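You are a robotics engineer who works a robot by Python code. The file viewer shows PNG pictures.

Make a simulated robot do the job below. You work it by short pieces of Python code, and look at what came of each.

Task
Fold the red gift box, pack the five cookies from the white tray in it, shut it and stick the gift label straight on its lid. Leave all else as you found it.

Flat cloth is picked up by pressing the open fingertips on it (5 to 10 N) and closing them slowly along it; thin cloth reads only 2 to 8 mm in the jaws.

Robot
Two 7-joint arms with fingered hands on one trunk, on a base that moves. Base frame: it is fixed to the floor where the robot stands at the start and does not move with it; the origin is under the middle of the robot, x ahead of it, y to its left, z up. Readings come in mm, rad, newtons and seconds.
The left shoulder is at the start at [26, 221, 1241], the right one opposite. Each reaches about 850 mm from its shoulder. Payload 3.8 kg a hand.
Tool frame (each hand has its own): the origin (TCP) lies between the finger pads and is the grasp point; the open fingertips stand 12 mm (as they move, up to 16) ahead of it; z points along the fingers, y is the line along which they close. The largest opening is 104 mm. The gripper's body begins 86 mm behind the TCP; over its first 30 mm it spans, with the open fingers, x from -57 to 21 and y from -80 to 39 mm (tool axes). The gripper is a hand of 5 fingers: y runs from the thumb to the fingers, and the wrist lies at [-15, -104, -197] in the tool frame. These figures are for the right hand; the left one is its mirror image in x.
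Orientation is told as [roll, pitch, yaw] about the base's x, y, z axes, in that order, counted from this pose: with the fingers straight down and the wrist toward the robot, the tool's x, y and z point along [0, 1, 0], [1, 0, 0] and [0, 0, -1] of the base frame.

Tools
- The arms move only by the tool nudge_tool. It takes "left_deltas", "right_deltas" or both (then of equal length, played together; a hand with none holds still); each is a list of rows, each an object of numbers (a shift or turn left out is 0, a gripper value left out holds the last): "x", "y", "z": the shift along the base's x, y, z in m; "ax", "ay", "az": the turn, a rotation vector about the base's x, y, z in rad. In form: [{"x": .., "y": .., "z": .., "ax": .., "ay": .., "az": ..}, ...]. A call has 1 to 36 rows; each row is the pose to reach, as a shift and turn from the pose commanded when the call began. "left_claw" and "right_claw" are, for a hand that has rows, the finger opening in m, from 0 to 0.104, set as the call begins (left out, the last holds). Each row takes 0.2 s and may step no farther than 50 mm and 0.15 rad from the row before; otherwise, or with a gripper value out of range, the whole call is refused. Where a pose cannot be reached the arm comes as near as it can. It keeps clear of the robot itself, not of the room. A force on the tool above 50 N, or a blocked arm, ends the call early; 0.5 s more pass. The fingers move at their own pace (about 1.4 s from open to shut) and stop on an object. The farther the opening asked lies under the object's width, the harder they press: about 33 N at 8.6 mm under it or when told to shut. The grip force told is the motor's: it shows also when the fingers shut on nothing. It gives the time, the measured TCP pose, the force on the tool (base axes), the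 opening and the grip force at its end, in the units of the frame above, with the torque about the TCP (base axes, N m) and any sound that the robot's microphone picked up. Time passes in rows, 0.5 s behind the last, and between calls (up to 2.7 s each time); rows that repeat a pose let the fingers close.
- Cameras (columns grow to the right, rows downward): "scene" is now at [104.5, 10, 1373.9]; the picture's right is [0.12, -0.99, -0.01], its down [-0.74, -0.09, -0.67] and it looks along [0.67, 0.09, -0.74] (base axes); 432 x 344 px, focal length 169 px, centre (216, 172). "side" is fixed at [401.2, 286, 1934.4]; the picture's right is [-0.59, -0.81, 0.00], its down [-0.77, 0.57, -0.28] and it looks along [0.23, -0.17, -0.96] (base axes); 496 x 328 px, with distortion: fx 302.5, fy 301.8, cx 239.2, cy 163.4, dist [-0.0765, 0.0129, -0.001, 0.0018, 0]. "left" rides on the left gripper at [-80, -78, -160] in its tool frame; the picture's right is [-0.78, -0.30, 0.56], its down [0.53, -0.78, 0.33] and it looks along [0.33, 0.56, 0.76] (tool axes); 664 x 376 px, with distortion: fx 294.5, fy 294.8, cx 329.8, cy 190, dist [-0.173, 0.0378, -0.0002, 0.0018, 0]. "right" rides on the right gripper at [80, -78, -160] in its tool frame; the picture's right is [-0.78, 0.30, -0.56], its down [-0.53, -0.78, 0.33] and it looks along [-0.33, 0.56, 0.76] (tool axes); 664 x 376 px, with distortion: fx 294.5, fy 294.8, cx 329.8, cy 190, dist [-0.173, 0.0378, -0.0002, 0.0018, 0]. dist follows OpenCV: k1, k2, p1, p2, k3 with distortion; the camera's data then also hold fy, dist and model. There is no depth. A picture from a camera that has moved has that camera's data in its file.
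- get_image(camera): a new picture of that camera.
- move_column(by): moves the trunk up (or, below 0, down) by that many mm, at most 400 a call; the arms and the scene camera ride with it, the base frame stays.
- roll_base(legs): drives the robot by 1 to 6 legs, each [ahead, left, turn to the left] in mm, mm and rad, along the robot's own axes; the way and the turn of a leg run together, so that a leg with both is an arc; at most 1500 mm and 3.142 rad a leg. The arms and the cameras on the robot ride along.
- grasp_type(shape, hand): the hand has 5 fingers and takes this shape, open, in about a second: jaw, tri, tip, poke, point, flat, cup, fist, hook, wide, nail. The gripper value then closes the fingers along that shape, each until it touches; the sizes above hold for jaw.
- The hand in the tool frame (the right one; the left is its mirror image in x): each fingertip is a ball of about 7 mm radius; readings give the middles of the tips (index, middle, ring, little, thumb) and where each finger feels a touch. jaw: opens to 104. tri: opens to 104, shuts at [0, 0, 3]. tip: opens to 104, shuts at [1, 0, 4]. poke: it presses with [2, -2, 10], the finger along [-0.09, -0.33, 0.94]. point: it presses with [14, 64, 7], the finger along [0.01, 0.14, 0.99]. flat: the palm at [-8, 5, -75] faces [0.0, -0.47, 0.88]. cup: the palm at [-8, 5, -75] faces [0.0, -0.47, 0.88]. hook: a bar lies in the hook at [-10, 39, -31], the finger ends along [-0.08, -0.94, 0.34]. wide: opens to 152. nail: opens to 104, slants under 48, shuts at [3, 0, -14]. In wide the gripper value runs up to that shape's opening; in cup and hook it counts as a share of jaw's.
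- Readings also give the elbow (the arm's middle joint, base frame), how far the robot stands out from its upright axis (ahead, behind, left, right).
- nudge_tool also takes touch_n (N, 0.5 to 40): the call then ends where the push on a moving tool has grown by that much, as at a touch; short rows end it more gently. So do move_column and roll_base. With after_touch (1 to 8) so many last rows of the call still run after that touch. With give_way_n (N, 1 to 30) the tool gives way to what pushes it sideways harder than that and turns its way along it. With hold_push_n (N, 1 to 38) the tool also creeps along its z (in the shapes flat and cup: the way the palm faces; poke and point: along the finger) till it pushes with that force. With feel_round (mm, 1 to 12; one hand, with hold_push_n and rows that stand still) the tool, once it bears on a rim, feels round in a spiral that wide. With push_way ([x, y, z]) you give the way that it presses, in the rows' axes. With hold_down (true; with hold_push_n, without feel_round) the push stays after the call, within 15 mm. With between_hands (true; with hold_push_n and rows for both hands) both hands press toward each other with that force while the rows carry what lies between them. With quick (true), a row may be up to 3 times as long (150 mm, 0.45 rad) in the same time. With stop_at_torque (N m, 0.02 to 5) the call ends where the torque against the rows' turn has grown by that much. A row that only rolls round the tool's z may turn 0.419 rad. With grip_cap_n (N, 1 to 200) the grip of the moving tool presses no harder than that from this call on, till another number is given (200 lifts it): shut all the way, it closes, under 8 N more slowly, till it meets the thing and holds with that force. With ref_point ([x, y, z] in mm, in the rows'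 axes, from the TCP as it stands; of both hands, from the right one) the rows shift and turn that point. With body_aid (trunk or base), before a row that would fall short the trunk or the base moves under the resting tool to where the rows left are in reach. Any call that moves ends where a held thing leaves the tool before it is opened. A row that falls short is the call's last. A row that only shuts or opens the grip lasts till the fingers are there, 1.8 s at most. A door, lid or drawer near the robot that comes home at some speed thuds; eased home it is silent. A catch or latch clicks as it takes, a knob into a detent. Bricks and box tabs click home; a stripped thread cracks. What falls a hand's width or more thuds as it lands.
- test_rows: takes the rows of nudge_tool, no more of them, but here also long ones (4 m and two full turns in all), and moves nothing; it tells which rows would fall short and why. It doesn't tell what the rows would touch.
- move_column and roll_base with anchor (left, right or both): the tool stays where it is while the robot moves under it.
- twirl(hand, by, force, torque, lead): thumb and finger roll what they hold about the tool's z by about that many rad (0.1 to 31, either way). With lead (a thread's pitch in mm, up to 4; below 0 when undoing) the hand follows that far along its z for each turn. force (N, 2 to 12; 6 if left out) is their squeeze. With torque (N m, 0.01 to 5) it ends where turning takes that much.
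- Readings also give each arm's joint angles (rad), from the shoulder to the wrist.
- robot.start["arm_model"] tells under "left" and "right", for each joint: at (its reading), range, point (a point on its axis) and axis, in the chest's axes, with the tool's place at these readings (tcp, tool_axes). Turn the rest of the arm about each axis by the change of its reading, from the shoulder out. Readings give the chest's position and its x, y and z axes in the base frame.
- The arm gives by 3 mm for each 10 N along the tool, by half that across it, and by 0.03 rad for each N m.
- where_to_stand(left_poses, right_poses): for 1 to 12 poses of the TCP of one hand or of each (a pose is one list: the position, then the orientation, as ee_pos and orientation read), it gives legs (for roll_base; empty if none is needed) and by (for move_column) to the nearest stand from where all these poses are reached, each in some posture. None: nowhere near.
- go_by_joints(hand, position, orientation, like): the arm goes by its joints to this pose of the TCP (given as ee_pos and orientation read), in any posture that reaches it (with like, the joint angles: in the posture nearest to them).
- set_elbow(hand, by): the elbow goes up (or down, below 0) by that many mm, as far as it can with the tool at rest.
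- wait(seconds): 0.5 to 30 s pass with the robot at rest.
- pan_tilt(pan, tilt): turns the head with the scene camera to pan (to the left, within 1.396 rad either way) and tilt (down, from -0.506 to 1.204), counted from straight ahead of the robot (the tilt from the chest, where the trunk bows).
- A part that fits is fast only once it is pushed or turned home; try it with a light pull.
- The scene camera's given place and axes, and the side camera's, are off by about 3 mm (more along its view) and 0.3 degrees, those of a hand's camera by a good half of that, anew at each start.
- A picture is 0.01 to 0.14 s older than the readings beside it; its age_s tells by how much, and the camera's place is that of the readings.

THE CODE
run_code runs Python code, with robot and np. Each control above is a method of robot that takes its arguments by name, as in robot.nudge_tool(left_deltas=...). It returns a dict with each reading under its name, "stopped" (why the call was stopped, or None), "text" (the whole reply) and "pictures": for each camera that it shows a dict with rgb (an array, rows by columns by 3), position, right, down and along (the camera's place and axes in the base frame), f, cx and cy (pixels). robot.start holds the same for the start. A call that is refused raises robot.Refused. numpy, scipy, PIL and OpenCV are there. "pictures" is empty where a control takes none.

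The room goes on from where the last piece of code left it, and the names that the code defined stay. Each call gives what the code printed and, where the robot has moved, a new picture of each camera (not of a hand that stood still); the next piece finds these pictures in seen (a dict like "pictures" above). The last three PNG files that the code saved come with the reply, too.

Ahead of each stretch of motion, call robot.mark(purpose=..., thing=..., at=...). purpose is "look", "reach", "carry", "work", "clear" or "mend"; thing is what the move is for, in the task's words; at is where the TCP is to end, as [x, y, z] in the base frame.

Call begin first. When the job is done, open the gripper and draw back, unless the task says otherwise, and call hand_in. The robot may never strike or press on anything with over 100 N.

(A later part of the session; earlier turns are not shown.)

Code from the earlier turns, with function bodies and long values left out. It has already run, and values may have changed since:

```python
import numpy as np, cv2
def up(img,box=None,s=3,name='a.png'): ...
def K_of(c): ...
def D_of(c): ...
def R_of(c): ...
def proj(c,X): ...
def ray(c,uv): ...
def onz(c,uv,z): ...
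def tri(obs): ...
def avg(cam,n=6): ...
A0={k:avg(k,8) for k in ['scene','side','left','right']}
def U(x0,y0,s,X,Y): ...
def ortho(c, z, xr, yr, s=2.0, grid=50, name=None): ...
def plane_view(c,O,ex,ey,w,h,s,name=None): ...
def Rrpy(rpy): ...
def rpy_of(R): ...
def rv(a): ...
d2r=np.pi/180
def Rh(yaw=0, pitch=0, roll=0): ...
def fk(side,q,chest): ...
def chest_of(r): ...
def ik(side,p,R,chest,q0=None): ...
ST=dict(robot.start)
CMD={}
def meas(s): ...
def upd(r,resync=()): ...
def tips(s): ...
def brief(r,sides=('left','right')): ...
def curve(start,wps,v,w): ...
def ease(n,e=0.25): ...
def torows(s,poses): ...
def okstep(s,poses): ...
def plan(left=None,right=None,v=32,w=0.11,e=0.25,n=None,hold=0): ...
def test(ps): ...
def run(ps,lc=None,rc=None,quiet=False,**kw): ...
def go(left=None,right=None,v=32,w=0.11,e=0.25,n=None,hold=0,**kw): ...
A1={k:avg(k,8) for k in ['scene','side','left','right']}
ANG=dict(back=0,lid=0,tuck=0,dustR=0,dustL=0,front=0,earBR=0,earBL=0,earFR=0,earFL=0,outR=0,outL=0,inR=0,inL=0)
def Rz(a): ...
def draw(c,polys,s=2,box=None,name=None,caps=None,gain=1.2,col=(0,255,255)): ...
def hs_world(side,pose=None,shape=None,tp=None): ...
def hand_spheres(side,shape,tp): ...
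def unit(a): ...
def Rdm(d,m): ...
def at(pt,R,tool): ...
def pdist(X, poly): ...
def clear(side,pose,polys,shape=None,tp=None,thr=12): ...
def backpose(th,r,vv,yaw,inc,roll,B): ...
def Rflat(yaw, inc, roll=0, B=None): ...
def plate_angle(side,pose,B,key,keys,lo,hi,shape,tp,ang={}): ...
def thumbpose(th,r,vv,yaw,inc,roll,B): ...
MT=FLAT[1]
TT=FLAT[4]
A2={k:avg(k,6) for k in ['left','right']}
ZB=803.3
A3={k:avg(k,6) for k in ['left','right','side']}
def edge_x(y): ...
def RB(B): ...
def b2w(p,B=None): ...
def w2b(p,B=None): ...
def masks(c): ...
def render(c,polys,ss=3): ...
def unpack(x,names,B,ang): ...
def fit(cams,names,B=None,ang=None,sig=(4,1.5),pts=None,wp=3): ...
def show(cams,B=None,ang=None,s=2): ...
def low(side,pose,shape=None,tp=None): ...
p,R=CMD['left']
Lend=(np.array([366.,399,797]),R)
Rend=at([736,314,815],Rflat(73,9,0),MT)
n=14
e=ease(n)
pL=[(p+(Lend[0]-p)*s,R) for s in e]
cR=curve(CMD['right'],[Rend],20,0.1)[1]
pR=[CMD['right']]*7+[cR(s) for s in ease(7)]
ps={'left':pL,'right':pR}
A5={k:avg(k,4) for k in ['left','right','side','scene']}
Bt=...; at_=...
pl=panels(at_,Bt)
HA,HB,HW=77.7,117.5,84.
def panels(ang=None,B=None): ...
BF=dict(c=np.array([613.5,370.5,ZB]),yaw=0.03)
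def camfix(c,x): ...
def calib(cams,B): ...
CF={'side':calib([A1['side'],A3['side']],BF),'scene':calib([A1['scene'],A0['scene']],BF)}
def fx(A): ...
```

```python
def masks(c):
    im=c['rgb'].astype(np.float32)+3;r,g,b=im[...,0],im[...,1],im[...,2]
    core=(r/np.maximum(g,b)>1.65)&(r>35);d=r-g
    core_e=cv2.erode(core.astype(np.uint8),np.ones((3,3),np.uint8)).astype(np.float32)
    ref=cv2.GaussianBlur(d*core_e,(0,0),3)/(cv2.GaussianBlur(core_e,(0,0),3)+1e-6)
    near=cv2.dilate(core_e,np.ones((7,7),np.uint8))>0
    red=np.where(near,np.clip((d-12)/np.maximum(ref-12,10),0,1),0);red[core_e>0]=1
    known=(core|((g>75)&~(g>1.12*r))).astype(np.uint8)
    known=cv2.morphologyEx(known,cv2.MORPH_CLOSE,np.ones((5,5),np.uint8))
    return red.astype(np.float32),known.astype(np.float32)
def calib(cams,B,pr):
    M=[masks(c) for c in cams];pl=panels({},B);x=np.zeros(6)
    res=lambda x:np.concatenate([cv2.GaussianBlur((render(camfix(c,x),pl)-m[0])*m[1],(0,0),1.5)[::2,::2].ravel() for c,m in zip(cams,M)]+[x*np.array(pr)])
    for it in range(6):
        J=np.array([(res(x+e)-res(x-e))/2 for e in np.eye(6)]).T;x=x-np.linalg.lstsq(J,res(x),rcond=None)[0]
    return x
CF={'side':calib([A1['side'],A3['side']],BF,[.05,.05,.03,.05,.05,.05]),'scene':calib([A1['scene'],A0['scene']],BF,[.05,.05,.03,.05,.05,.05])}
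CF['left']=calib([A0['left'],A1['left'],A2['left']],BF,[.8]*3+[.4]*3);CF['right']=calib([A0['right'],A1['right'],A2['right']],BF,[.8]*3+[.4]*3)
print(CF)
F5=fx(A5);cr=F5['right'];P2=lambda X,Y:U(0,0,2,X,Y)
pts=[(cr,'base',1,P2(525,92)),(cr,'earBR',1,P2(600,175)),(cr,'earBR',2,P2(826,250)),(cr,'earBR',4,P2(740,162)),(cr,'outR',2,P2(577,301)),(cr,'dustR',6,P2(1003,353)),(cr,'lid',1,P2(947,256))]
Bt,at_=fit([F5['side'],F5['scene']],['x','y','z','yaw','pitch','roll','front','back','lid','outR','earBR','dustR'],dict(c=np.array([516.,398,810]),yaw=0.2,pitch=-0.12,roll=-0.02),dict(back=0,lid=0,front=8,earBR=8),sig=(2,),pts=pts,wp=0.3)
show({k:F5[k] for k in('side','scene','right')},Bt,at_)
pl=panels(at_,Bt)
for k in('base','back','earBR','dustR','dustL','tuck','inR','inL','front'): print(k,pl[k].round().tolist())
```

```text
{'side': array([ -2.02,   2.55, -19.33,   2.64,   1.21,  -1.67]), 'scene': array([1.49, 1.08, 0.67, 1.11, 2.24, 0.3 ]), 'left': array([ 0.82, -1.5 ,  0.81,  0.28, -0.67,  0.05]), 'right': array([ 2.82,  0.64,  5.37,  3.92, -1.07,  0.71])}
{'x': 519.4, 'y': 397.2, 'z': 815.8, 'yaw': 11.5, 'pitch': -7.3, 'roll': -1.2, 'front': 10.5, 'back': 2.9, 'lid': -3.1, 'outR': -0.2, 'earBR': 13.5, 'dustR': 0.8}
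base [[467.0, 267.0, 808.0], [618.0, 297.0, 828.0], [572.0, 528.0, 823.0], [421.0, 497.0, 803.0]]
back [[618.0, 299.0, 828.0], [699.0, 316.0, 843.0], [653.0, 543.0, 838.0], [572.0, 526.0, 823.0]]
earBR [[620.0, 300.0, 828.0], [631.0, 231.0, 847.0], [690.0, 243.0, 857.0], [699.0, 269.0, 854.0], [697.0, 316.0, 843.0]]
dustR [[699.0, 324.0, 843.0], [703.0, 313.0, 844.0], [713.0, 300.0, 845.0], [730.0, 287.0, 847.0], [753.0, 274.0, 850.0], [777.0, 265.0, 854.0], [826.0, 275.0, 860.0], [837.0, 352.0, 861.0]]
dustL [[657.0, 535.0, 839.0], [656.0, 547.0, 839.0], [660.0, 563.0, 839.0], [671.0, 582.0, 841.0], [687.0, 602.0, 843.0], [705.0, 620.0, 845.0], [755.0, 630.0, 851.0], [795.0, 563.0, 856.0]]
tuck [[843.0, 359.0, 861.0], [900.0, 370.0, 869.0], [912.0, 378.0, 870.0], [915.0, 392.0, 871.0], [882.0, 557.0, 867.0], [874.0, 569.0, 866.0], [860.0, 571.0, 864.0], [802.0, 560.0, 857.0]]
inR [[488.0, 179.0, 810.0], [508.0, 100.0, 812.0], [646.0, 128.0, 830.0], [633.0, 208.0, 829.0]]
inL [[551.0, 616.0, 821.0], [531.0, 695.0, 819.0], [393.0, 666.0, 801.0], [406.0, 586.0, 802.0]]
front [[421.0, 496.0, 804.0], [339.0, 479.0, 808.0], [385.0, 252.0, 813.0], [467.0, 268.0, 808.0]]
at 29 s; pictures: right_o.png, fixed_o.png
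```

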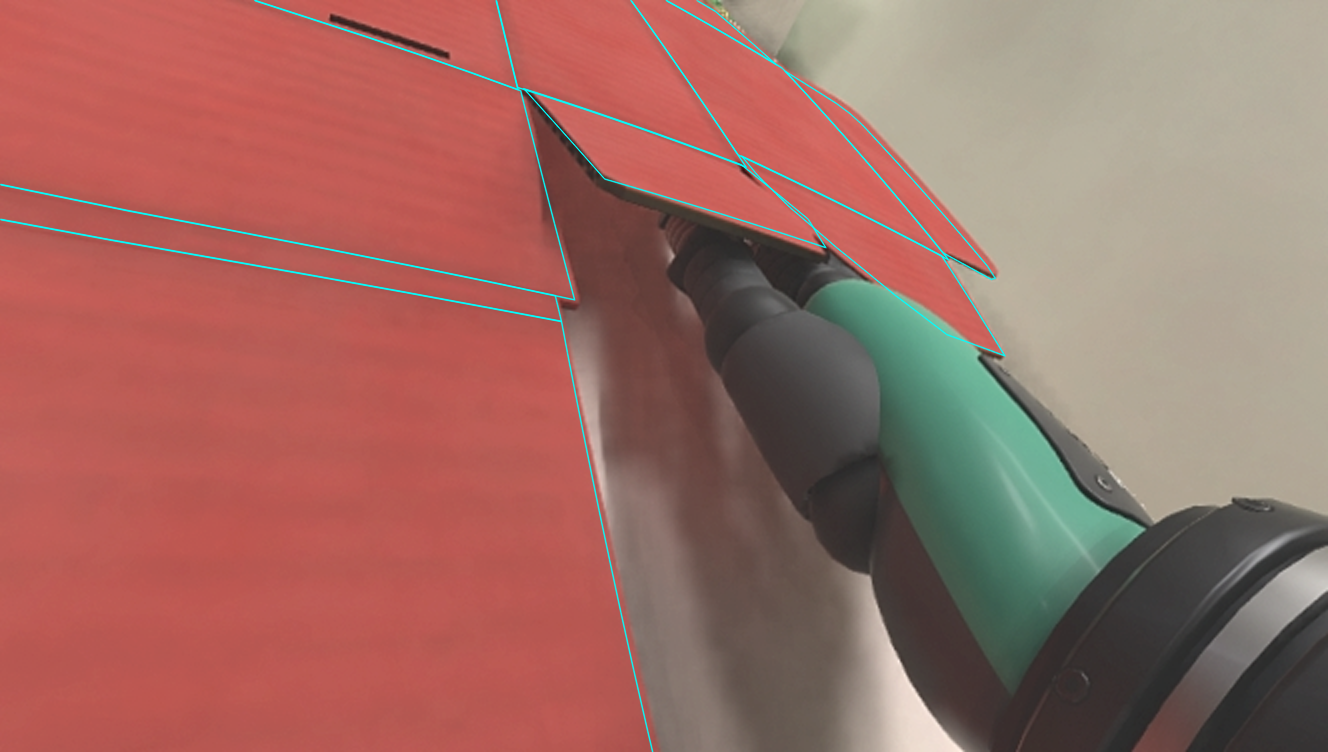

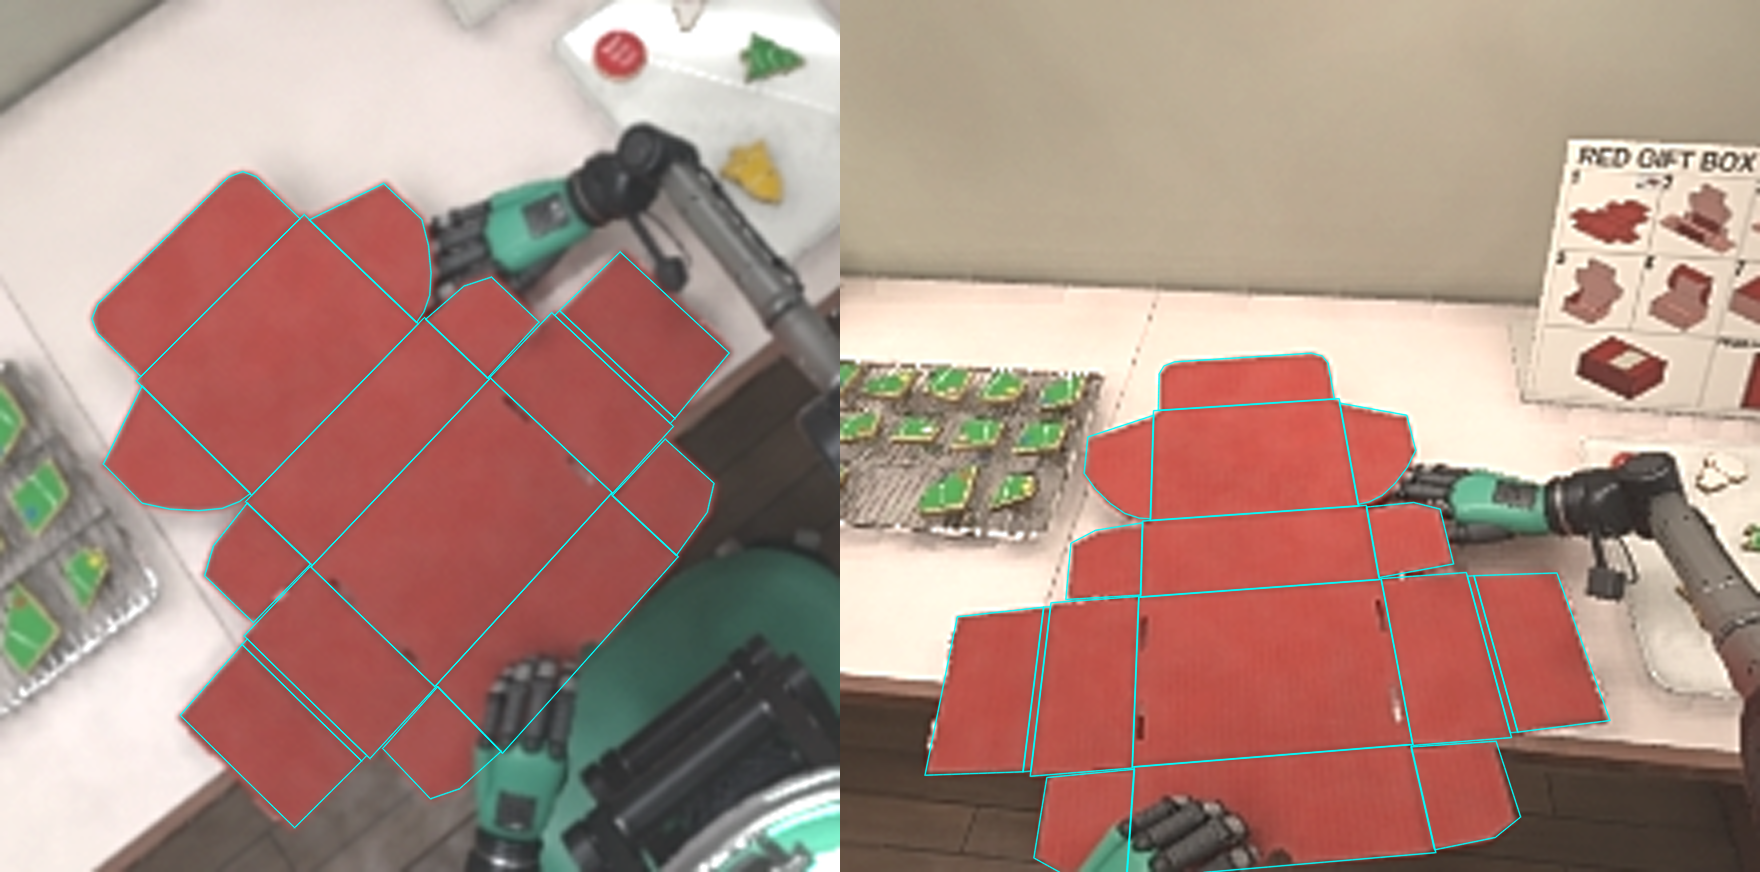

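```python
CF['left']=np.zeros(6);CF['right']=np.array([1.,0.3,1.5,1.5,-0.5,0.3])
c_old=np.array([519.,397,0]);c_new=np.array([516.,368,0]);dyaw=-9.7*d2r
def rigid(pose,s,dz=0):
    Q=Rz(dyaw*s);c=c_old+(c_new-c_old)*s
    return (c+Q@(pose[0]-c_old)+[0,0,dz],Q@pose[1])
e=ease(8)
pL=[(CMD['left'][0]+[0,0,9],CMD['left'][1])]+[rigid(CMD['left'],s,12) for s in e]+[rigid(CMD['left'],1,4)]
pR=[CMD['right']]+[rigid(CMD['right'],s) for s in e]+[rigid(CMD['right'],1)]
ps={'left':pL,'right':pR};test(ps);print(pL[-1][0],low('right',pR[-1]))
robot.mark(purpose='mend',thing='red gift box',at=pL[-1][0].round().tolist())
r=run(ps);print(tips('right'))
def look(n=4): return fx({k:avg(k,n) for k in ['left','right','side','scene']})
F6=look()
Bt,at_=fit([F6['side'],F6['scene']],['x','y','yaw','pitch','roll'],dict(c=np.array([516.,368,815]),yaw=0.03,pitch=-0.12,roll=-0.02),at_,sig=(3,1.5))
show({k:F6[k] for k in('side','scene','right')},Bt,at_)
```

```text
rows 10
every row is in reach
left fingertips at the last pose, as now bent (base frame): [[363.0, 387.0, 806.0], [378.0, 396.0, 807.0], [390.0, 408.0, 806.0], [397.0, 425.0, 811.0], [361.0, 394.0, 790.0]]
right fingertips at the last pose, as now bent (base frame): [[692.0, 249.0, 819.0], [716.0, 250.0, 815.0], [732.0, 231.0, 817.0], [742.0, 200.0, 821.0], [646.0, 220.0, 825.0]]
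[365.52 395.75 801.  ] (np.float64(4.0), 24, np.float64(35.0))
t 31.6 stopped: None
  left pos [365.3 394.4 799.9] rpy [0.015, -1.09, -1.016] F [-0.4, 0.5, 1.5] M [-0.11, -0.3, 0.12] w 2.7 g 9.0 cmd-meas [0.22 1.35 1.1 ]
  right pos [664.3 167.5 762.3] rpy [0.003, -0.332, 1.134] F [0.2, 0.1, -0.8] M [0.01, 0.03, 0.04] w 96.0 g 0.0 cmd-meas [ 2.99  0.95 -0.01]
   | left_touch: [[-5.6, 2.1, 5.0], [13.1, 4.1, 10.0], [29.5, 2.5, 5.6], -, [-2.9, -9.3, -8.4]]
   | right_touch: [[17.1, 40.5, -78.3], [-10.7, 84.3, -52.3], -, -, -]
   | left joints allow a turn about the tool's z of: [3.142, -0.524]
   | right joints allow a turn about the tool's z of: [1.745, -0.524]
[[688.86 247.12 816.81]
 [713.1  248.48 815.73]
 [729.37 229.18 815.81]
 [739.29 198.79 820.92]
 [644.11 218.71 825.51]]
{'x': 516.3, 'y': 367.0, 'yaw': 1.3, 'pitch': -7.3, 'roll': -0.3}
at 32 s; pictures: scene, right, left, side, right_o.png, fixed_o.png
```

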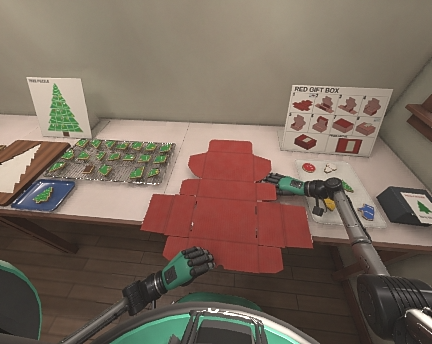

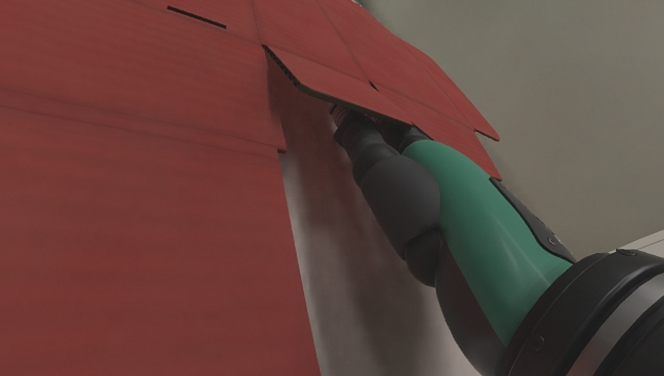

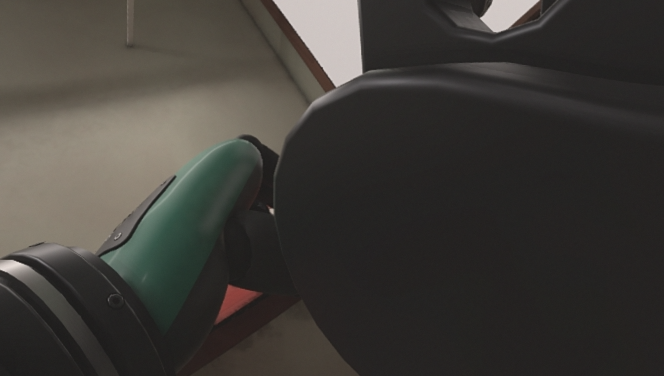

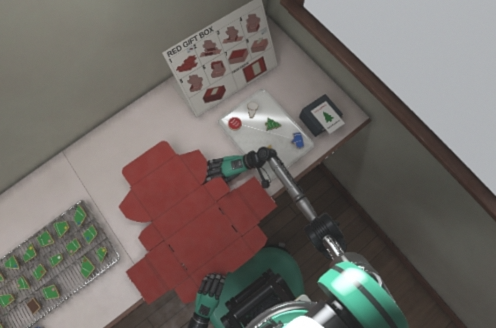

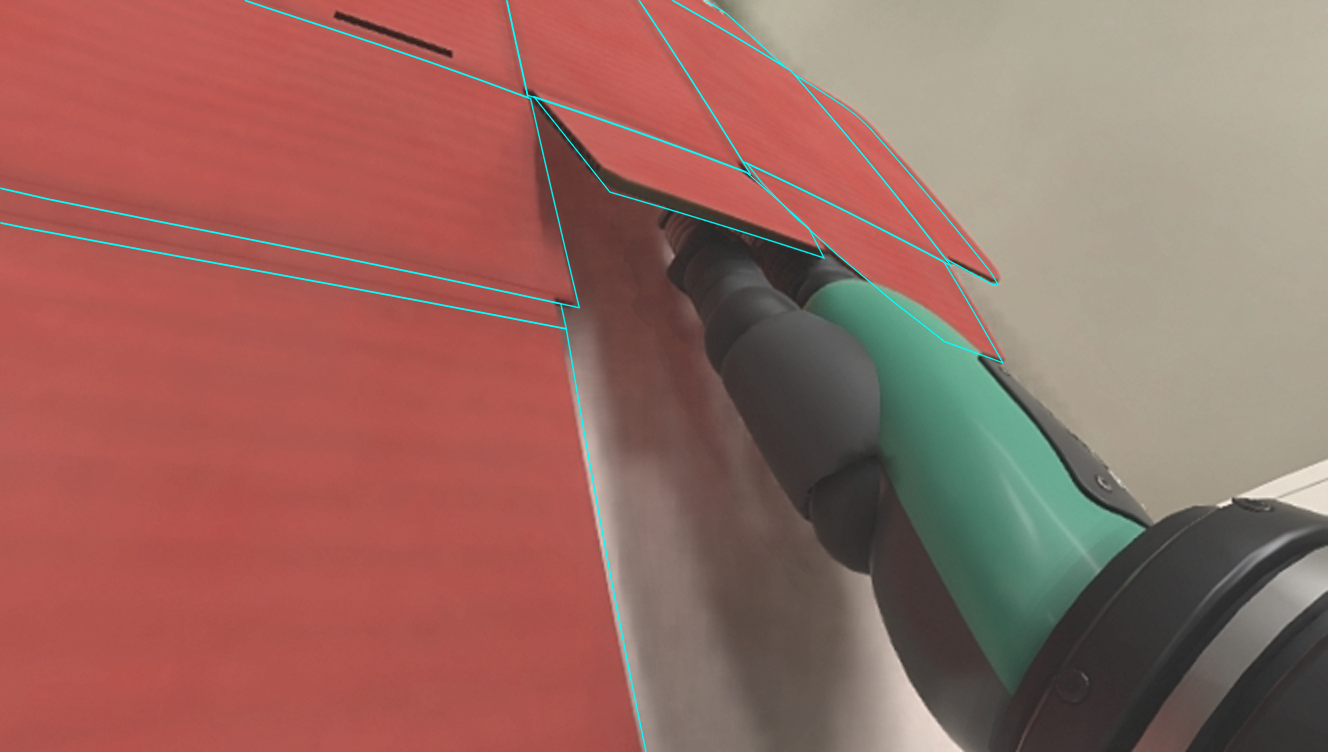

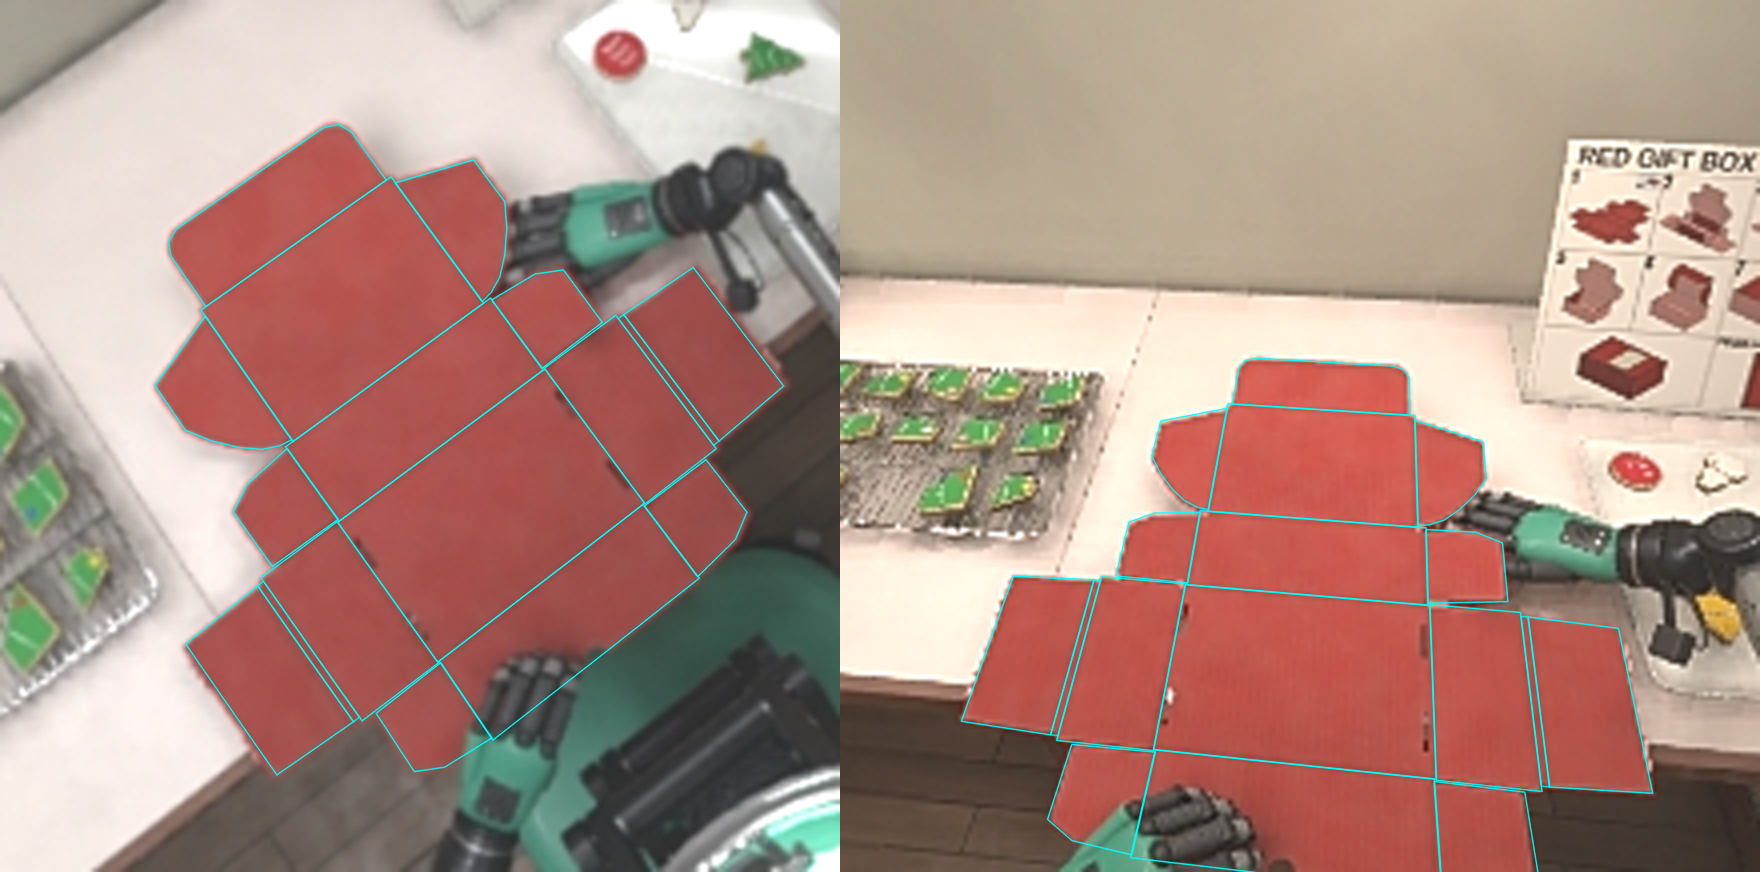

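```python
BOX=dict(c=np.array([516.,367,ZB]),yaw=1.3*d2r)
JS=np.array([[-6,7,4],[11,7,4],[27,8,0],[42,10,-12],[0,-8,3.]])
for yaw,pit,u0 in[(-30,25,5),(-20,25,5),(-30,32,5),(-20,32,8)]:
    Lh=at(b2w([u0,5,8]),Rh(yaw,pit),JS[4])
    print(yaw,pit,u0,plate_angle('left',Lh,BOX,'back',['back','lid','dustL','dustR','tuck'],90,150,'jaw',JS,{}) , [(t,clear('left',Lh,panels(dict(back=t)),'jaw',JS,3)) for t in(115,120,125,130)])
p,R=CMD['left']
Lh=at(b2w([5,5,8+22]),Rh(-28,28),JS[4])
wl=[(p+[-20,22,-2],R),(p+[-24,26,45],Rh(-54,52)),(Lh[0]+[-70,12,40],Rh(-40,38)),Lh]
ps=plan(left=wl,v=24);test(ps)
J30=np.array([[-6,22,3.5],[10.5,22,4.2],[27.7,22,0.6],[42.8,24,-12.3],[-0.5,-23,3.1]])
Bq=dict(Bt);Bq['c']=Bt['c']-[0,0,6]
print([clear('left',x,panels({**at_,'front':0},Bq),'jaw',J30,5) for x in ps['left']])
```

```text
-30 25 5 (np.float64(150.0), 'back', 38, array([33., 20., 26.])) [(115, {'base': (0.5, 69), 'back': (-6.1, 48), 'lid': (-2.8, 47)}), (120, {'base': (0.5, 69), 'back': (-9.6, 33), 'lid': (-10.3, 47)}), (125, {'base': (0.5, 69), 'back': (-9.2, 18), 'lid': (-16.9, 55)}), (130, {'base': (0.5, 69), 'back': (-6.9, 20), 'lid': (-17.9, 41)})]
-20 25 5 (np.float64(150.0), 'back', 22, array([29.,  7., 30.])) [(115, {'base': (0.5, 69), 'back': (-2.5, 33), 'lid': (1.2, 48)}), (120, {'base': (0.5, 69), 'back': (-8.5, 33), 'lid': (-5.5, 32)}), (125, {'base': (0.5, 69), 'back': (-9.9, 18), 'lid': (-11.3, 40)}), (130, {'base': (0.5, 69), 'back': (-8.5, 51), 'lid': (-14.9, 25)})]
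-30 32 5 (np.float64(150.0), 'back', 38, array([31., 21., 28.])) [(115, {'base': (0.5, 69), 'back': (-1.1, 48), 'lid': (0.1, 48)}), (120, {'base': (0.5, 69), 'back': (-8.1, 48), 'lid': (-5.1, 48)}), (125, {'base': (0.5, 69), 'back': (-9.3, 50), 'lid': (-11.0, 32)}), (130, {'base': (0.5, 69), 'back': (-7.8, 51), 'lid': (-16.4, 40)})]
-20 32 8 (np.float64(150.0), 'back', 7, array([20., -7., 33.])) [(115, {'base': (0.5, 69), 'back': (-1.0, 33), 'lid': (2.3, 48)}), (120, {'base': (0.5, 69), 'back': (-7.4, 33), 'lid': (-4.5, 48)}), (125, {'base': (0.5, 69), 'back': (-9.8, 18), 'lid': (-10.5, 32)}), (130, {'base': (0.5, 69), 'back': (-8.1, 20), 'lid': (-15.4, 40)})]
rows 14
every row is in reach
left fingertips at the last pose, as now bent (base frame): [[529.0, 360.0, 840.0], [538.0, 375.0, 841.0], [542.0, 391.0, 842.0], [545.0, 407.0, 853.0], [518.0, 368.0, 832.0]]
[{'front': (2.5, 68)}, {}, {}, {}, {}, {}, {}, {}, {}, {}, {}, {}, {}, {}]
at 32 s; pictures: scene, side
```

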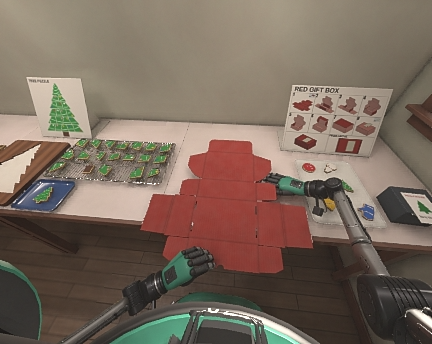

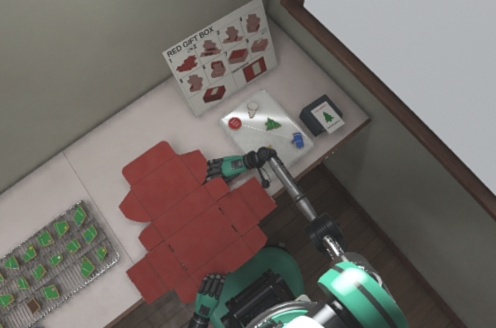

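```python
for u0 in(12,0,-12,-20):
    Lh=at(b2w([u0,5,8]),Rh(-18,36),JS[4]);print(u0,[(t,min([v[0] for k,v in clear('left',Lh,panels(dict(back=t)),'jaw',JS,30).items() if k in('back','lid','tuck','dustL','dustR')]+[30])) for t in(110,115,120,125,130)])
test({'left':[at(b2w([-20,5,8]),Rh(-18,36),JS[4])]})
Lh=at(b2w([12,5,8+20]),Rh(-18,36),JS[4])
wl=[(p+[-20,22,-2],R),(p+[-24,26,45],Rh(-54,54)),(Lh[0]+[-70,14,40],Rh(-36,42)),Lh]
ps=plan(left=wl,v=24)
ps['left']=[CMD['left']]*2+ps['left']
t=robot.test_rows(left_deltas=torows('left',ps['left']))['text'];print(t[:150])
if t.startswith('every'):
    robot.mark(purpose='reach',thing='red gift box',at=Lh[0].round().tolist())
    r=run({'left':ps['left'][:7]},lc=30,quiet=True)
    if not r['stopped']: r=run({'left':ps['left'][7:]},lc=0)
    else: brief(r)
    print(tips('left'))
    F7=look()
    Bt,at_=fit([F7['side'],F7['scene']],['x','y','yaw','pitch','roll','front'],Bt,{**at_,'front':0},sig=(3,1.5))
    show({k:F7[k] for k in('side','scene','left')},Bt,at_)
```

```text
12 [(110, 5.0), (115, -1.4), (120, -7.9), (125, -10.0), (130, -12.6)]
0 [(110, 16.3), (115, 9.5), (120, 2.5), (125, -4.6), (130, -9.6)]
-12 [(110, 27.6), (115, 20.4), (120, 12.9), (125, 5.2), (130, -2.5)]
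-20 [(110, 30), (115, 27.6), (120, 19.8), (125, 11.8), (130, 3.6)]
rows 1
every row is in reach
left fingertips at the last pose, as now bent (base frame): [[504.0, 362.0, 819.0], [511.0, 377.0, 821.0], [512.0, 394.0, 821.0], [510.0, 411.0, 831.0], [494.0, 367.0, 810.0]]
every row is in reach
left fingertips at the last pose, as now bent (base frame): [[536.0, 363.0, 839.0], [543.0, 378.0, 841.0], [544.0, 395.0, 841.0]
t 37.4 stopped: None
  left pos [532.3 368.4 837.6] rpy [-0.002, -0.629, -0.308] F [-0.2, -0.5, -0.6] M [-0.01, -0.01, -0.01] w 0.2 g 9.0 cmd-meas [0.06 2.42 0.83]
   | right_touch: [-, [-11.7, 83.0, -52.5], -, -, -]
   | left joints allow a turn about the tool's z of: [1.92, 0.0]
[[536.58 359.37 836.39]
 [540.   377.8  836.88]
 [542.68 393.64 839.28]
 [543.1  410.11 850.01]
 [530.45 368.57 833.81]]
{'x': 513.7, 'y': 371.5, 'yaw': 1.2, 'pitch': -2.6, 'roll': -3.1, 'front': 7.7}
at 39 s; pictures: scene, right, left, side, left_o.png, fixed_o.png
```

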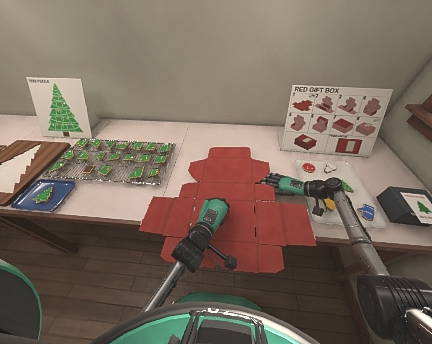

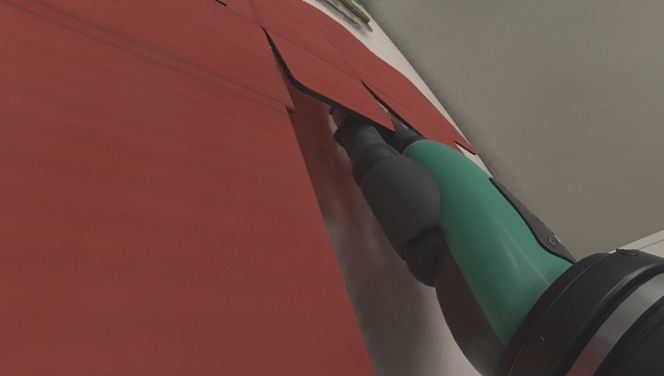

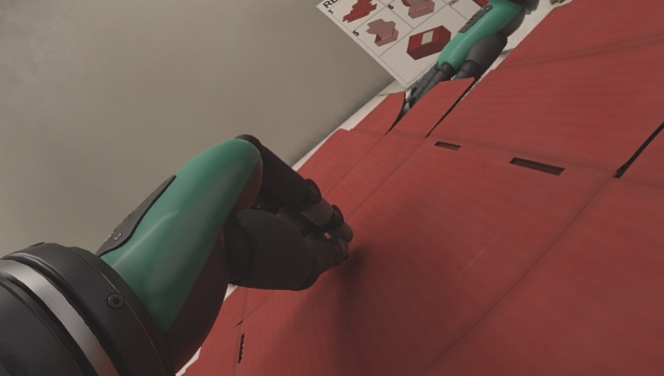

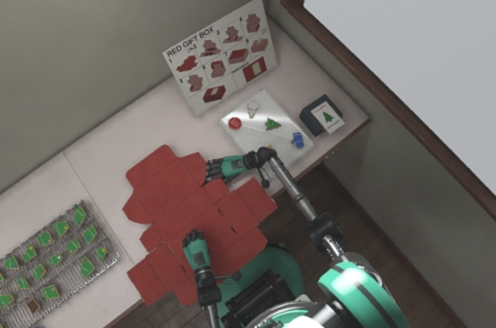

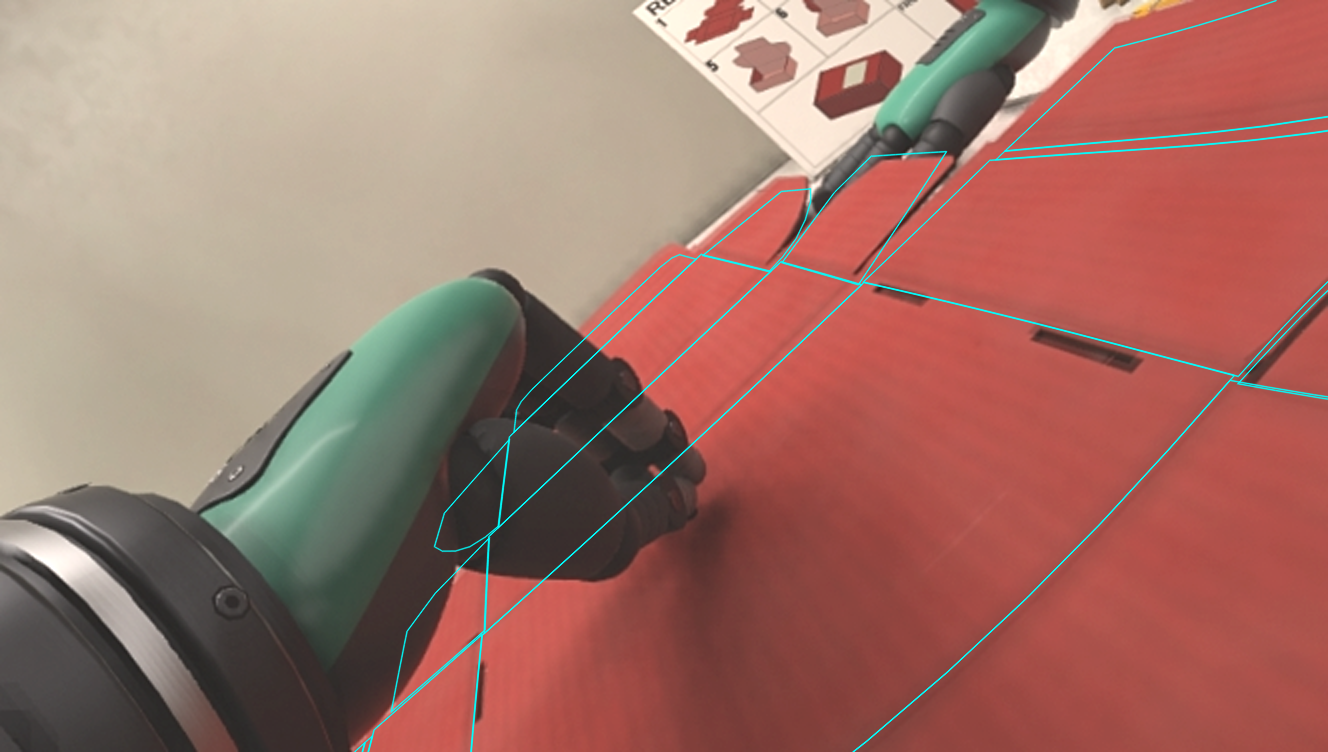

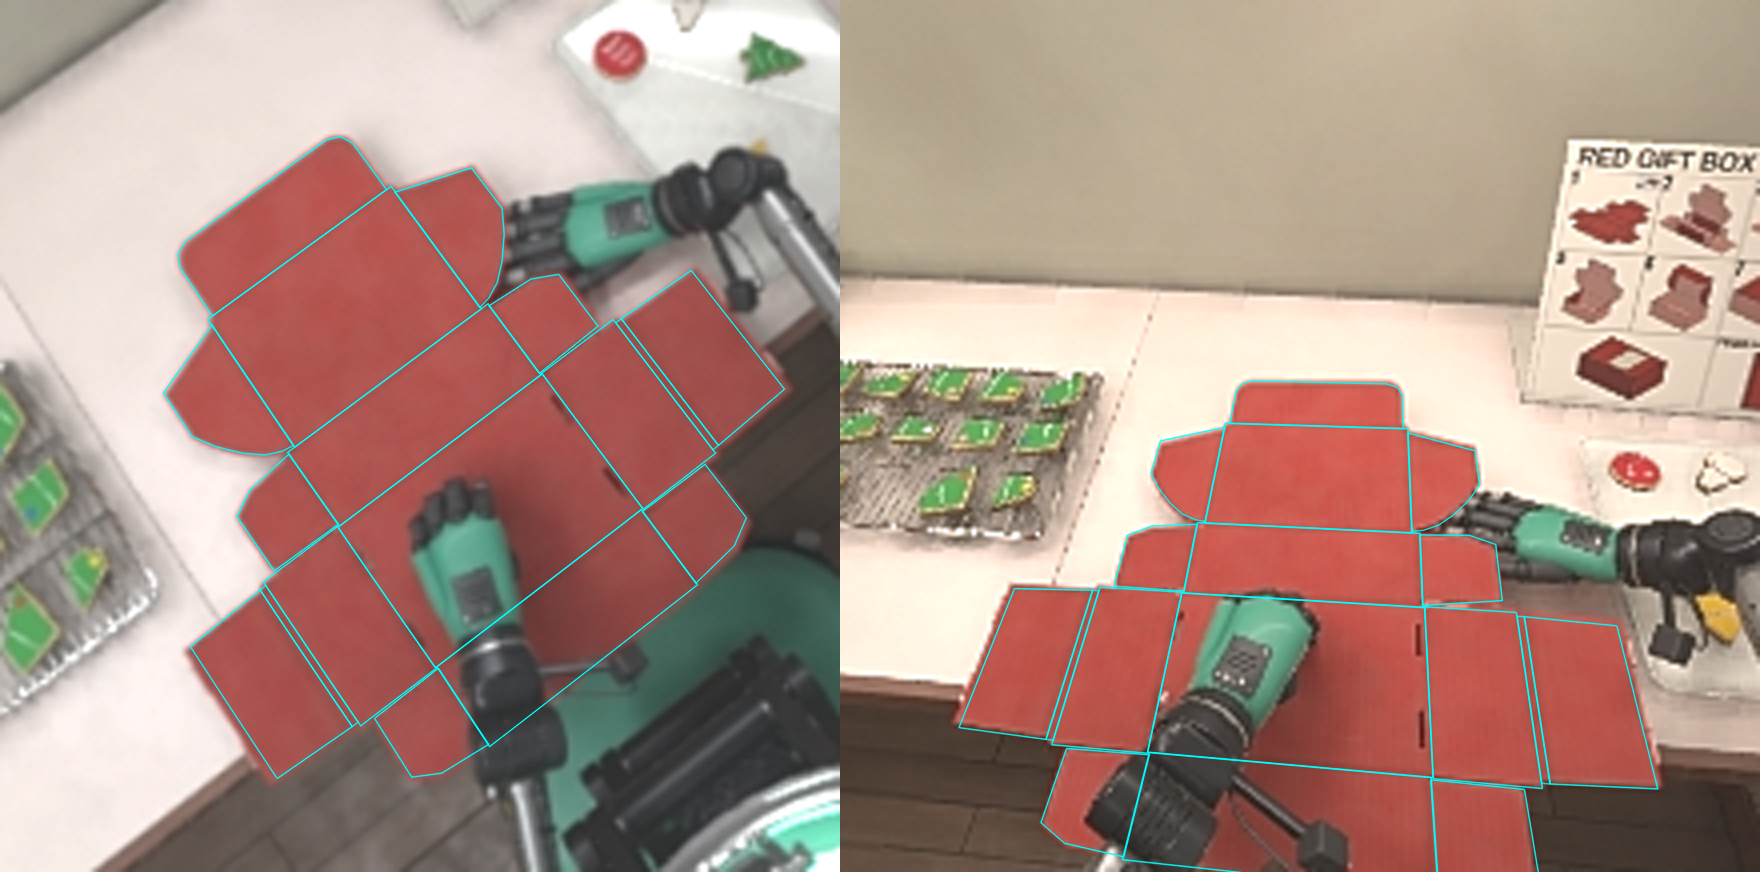

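```python
p,R=CMD['left']
robot.mark(purpose='work',thing='red gift box',at=(p+[0,0,-24]).round().tolist())
r=run({'left':[(p+[0,0,-d],R) for d in(6,13,18,20,20,20)]},hold_push_n=14,push_way=[0,0,-1],hold_down=True)
print(tips('left'),ST['left_fingertips'])
F8=look()
BOX,at_=fit([F8['side'],F8['scene'],F8['left']],['x','y','yaw','back','lid','dustR','earBR','front'],BOX,{**at_,'front':0,'back':12,'outR':0},sig=(3,1.5))
show({k:F8[k] for k in('side','scene','left')},BOX,at_)
```

```text
t 41.1 stopped: None
  left pos [532.8 368.5 811.6] rpy [-0.002, -0.641, -0.31] F [-3.0, 2.4, 11.6] M [-0.05, -0.06, 0.01] w 0.2 g 9.1 cmd-meas [0. 0. 0.]
   | left_mean force: [-2.79, 1.35, 11.66]
   | left_still pressing with: 14
   | left_touch: [-, -, -, -, [-2.0, 0.9, 7.0]]
   | right_mean force: [0.77, -0.67, -3.55]
   | right_touch: [[11.0, 93.9, -35.3], -, -, -, [47.4, 62.9, -48.8]]
   | left joints allow a turn about the tool's z of: [1.92, 0.0]
[[539.48 359.21 811.99]
 [541.07 376.66 810.23]
 [543.21 393.73 813.31]
 [543.55 410.23 823.98]
 [535.43 367.86 811.99]] [[-6.8, 7.6, 5.2], [10.3, 3.5, 4.3], [27.2, 2.8, -0.1], [43.0, 5.4, -11.5], [0.2, 2.4, 1.3]]
{'x': 514.4, 'y': 370.7, 'yaw': 2.2, 'back': 12.6, 'lid': 0.0, 'dustR': 8.2, 'earBR': 29.6, 'front': -2.2}
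at 41 s; pictures: scene, right, left, side, left_o.png, fixed_o.png
```

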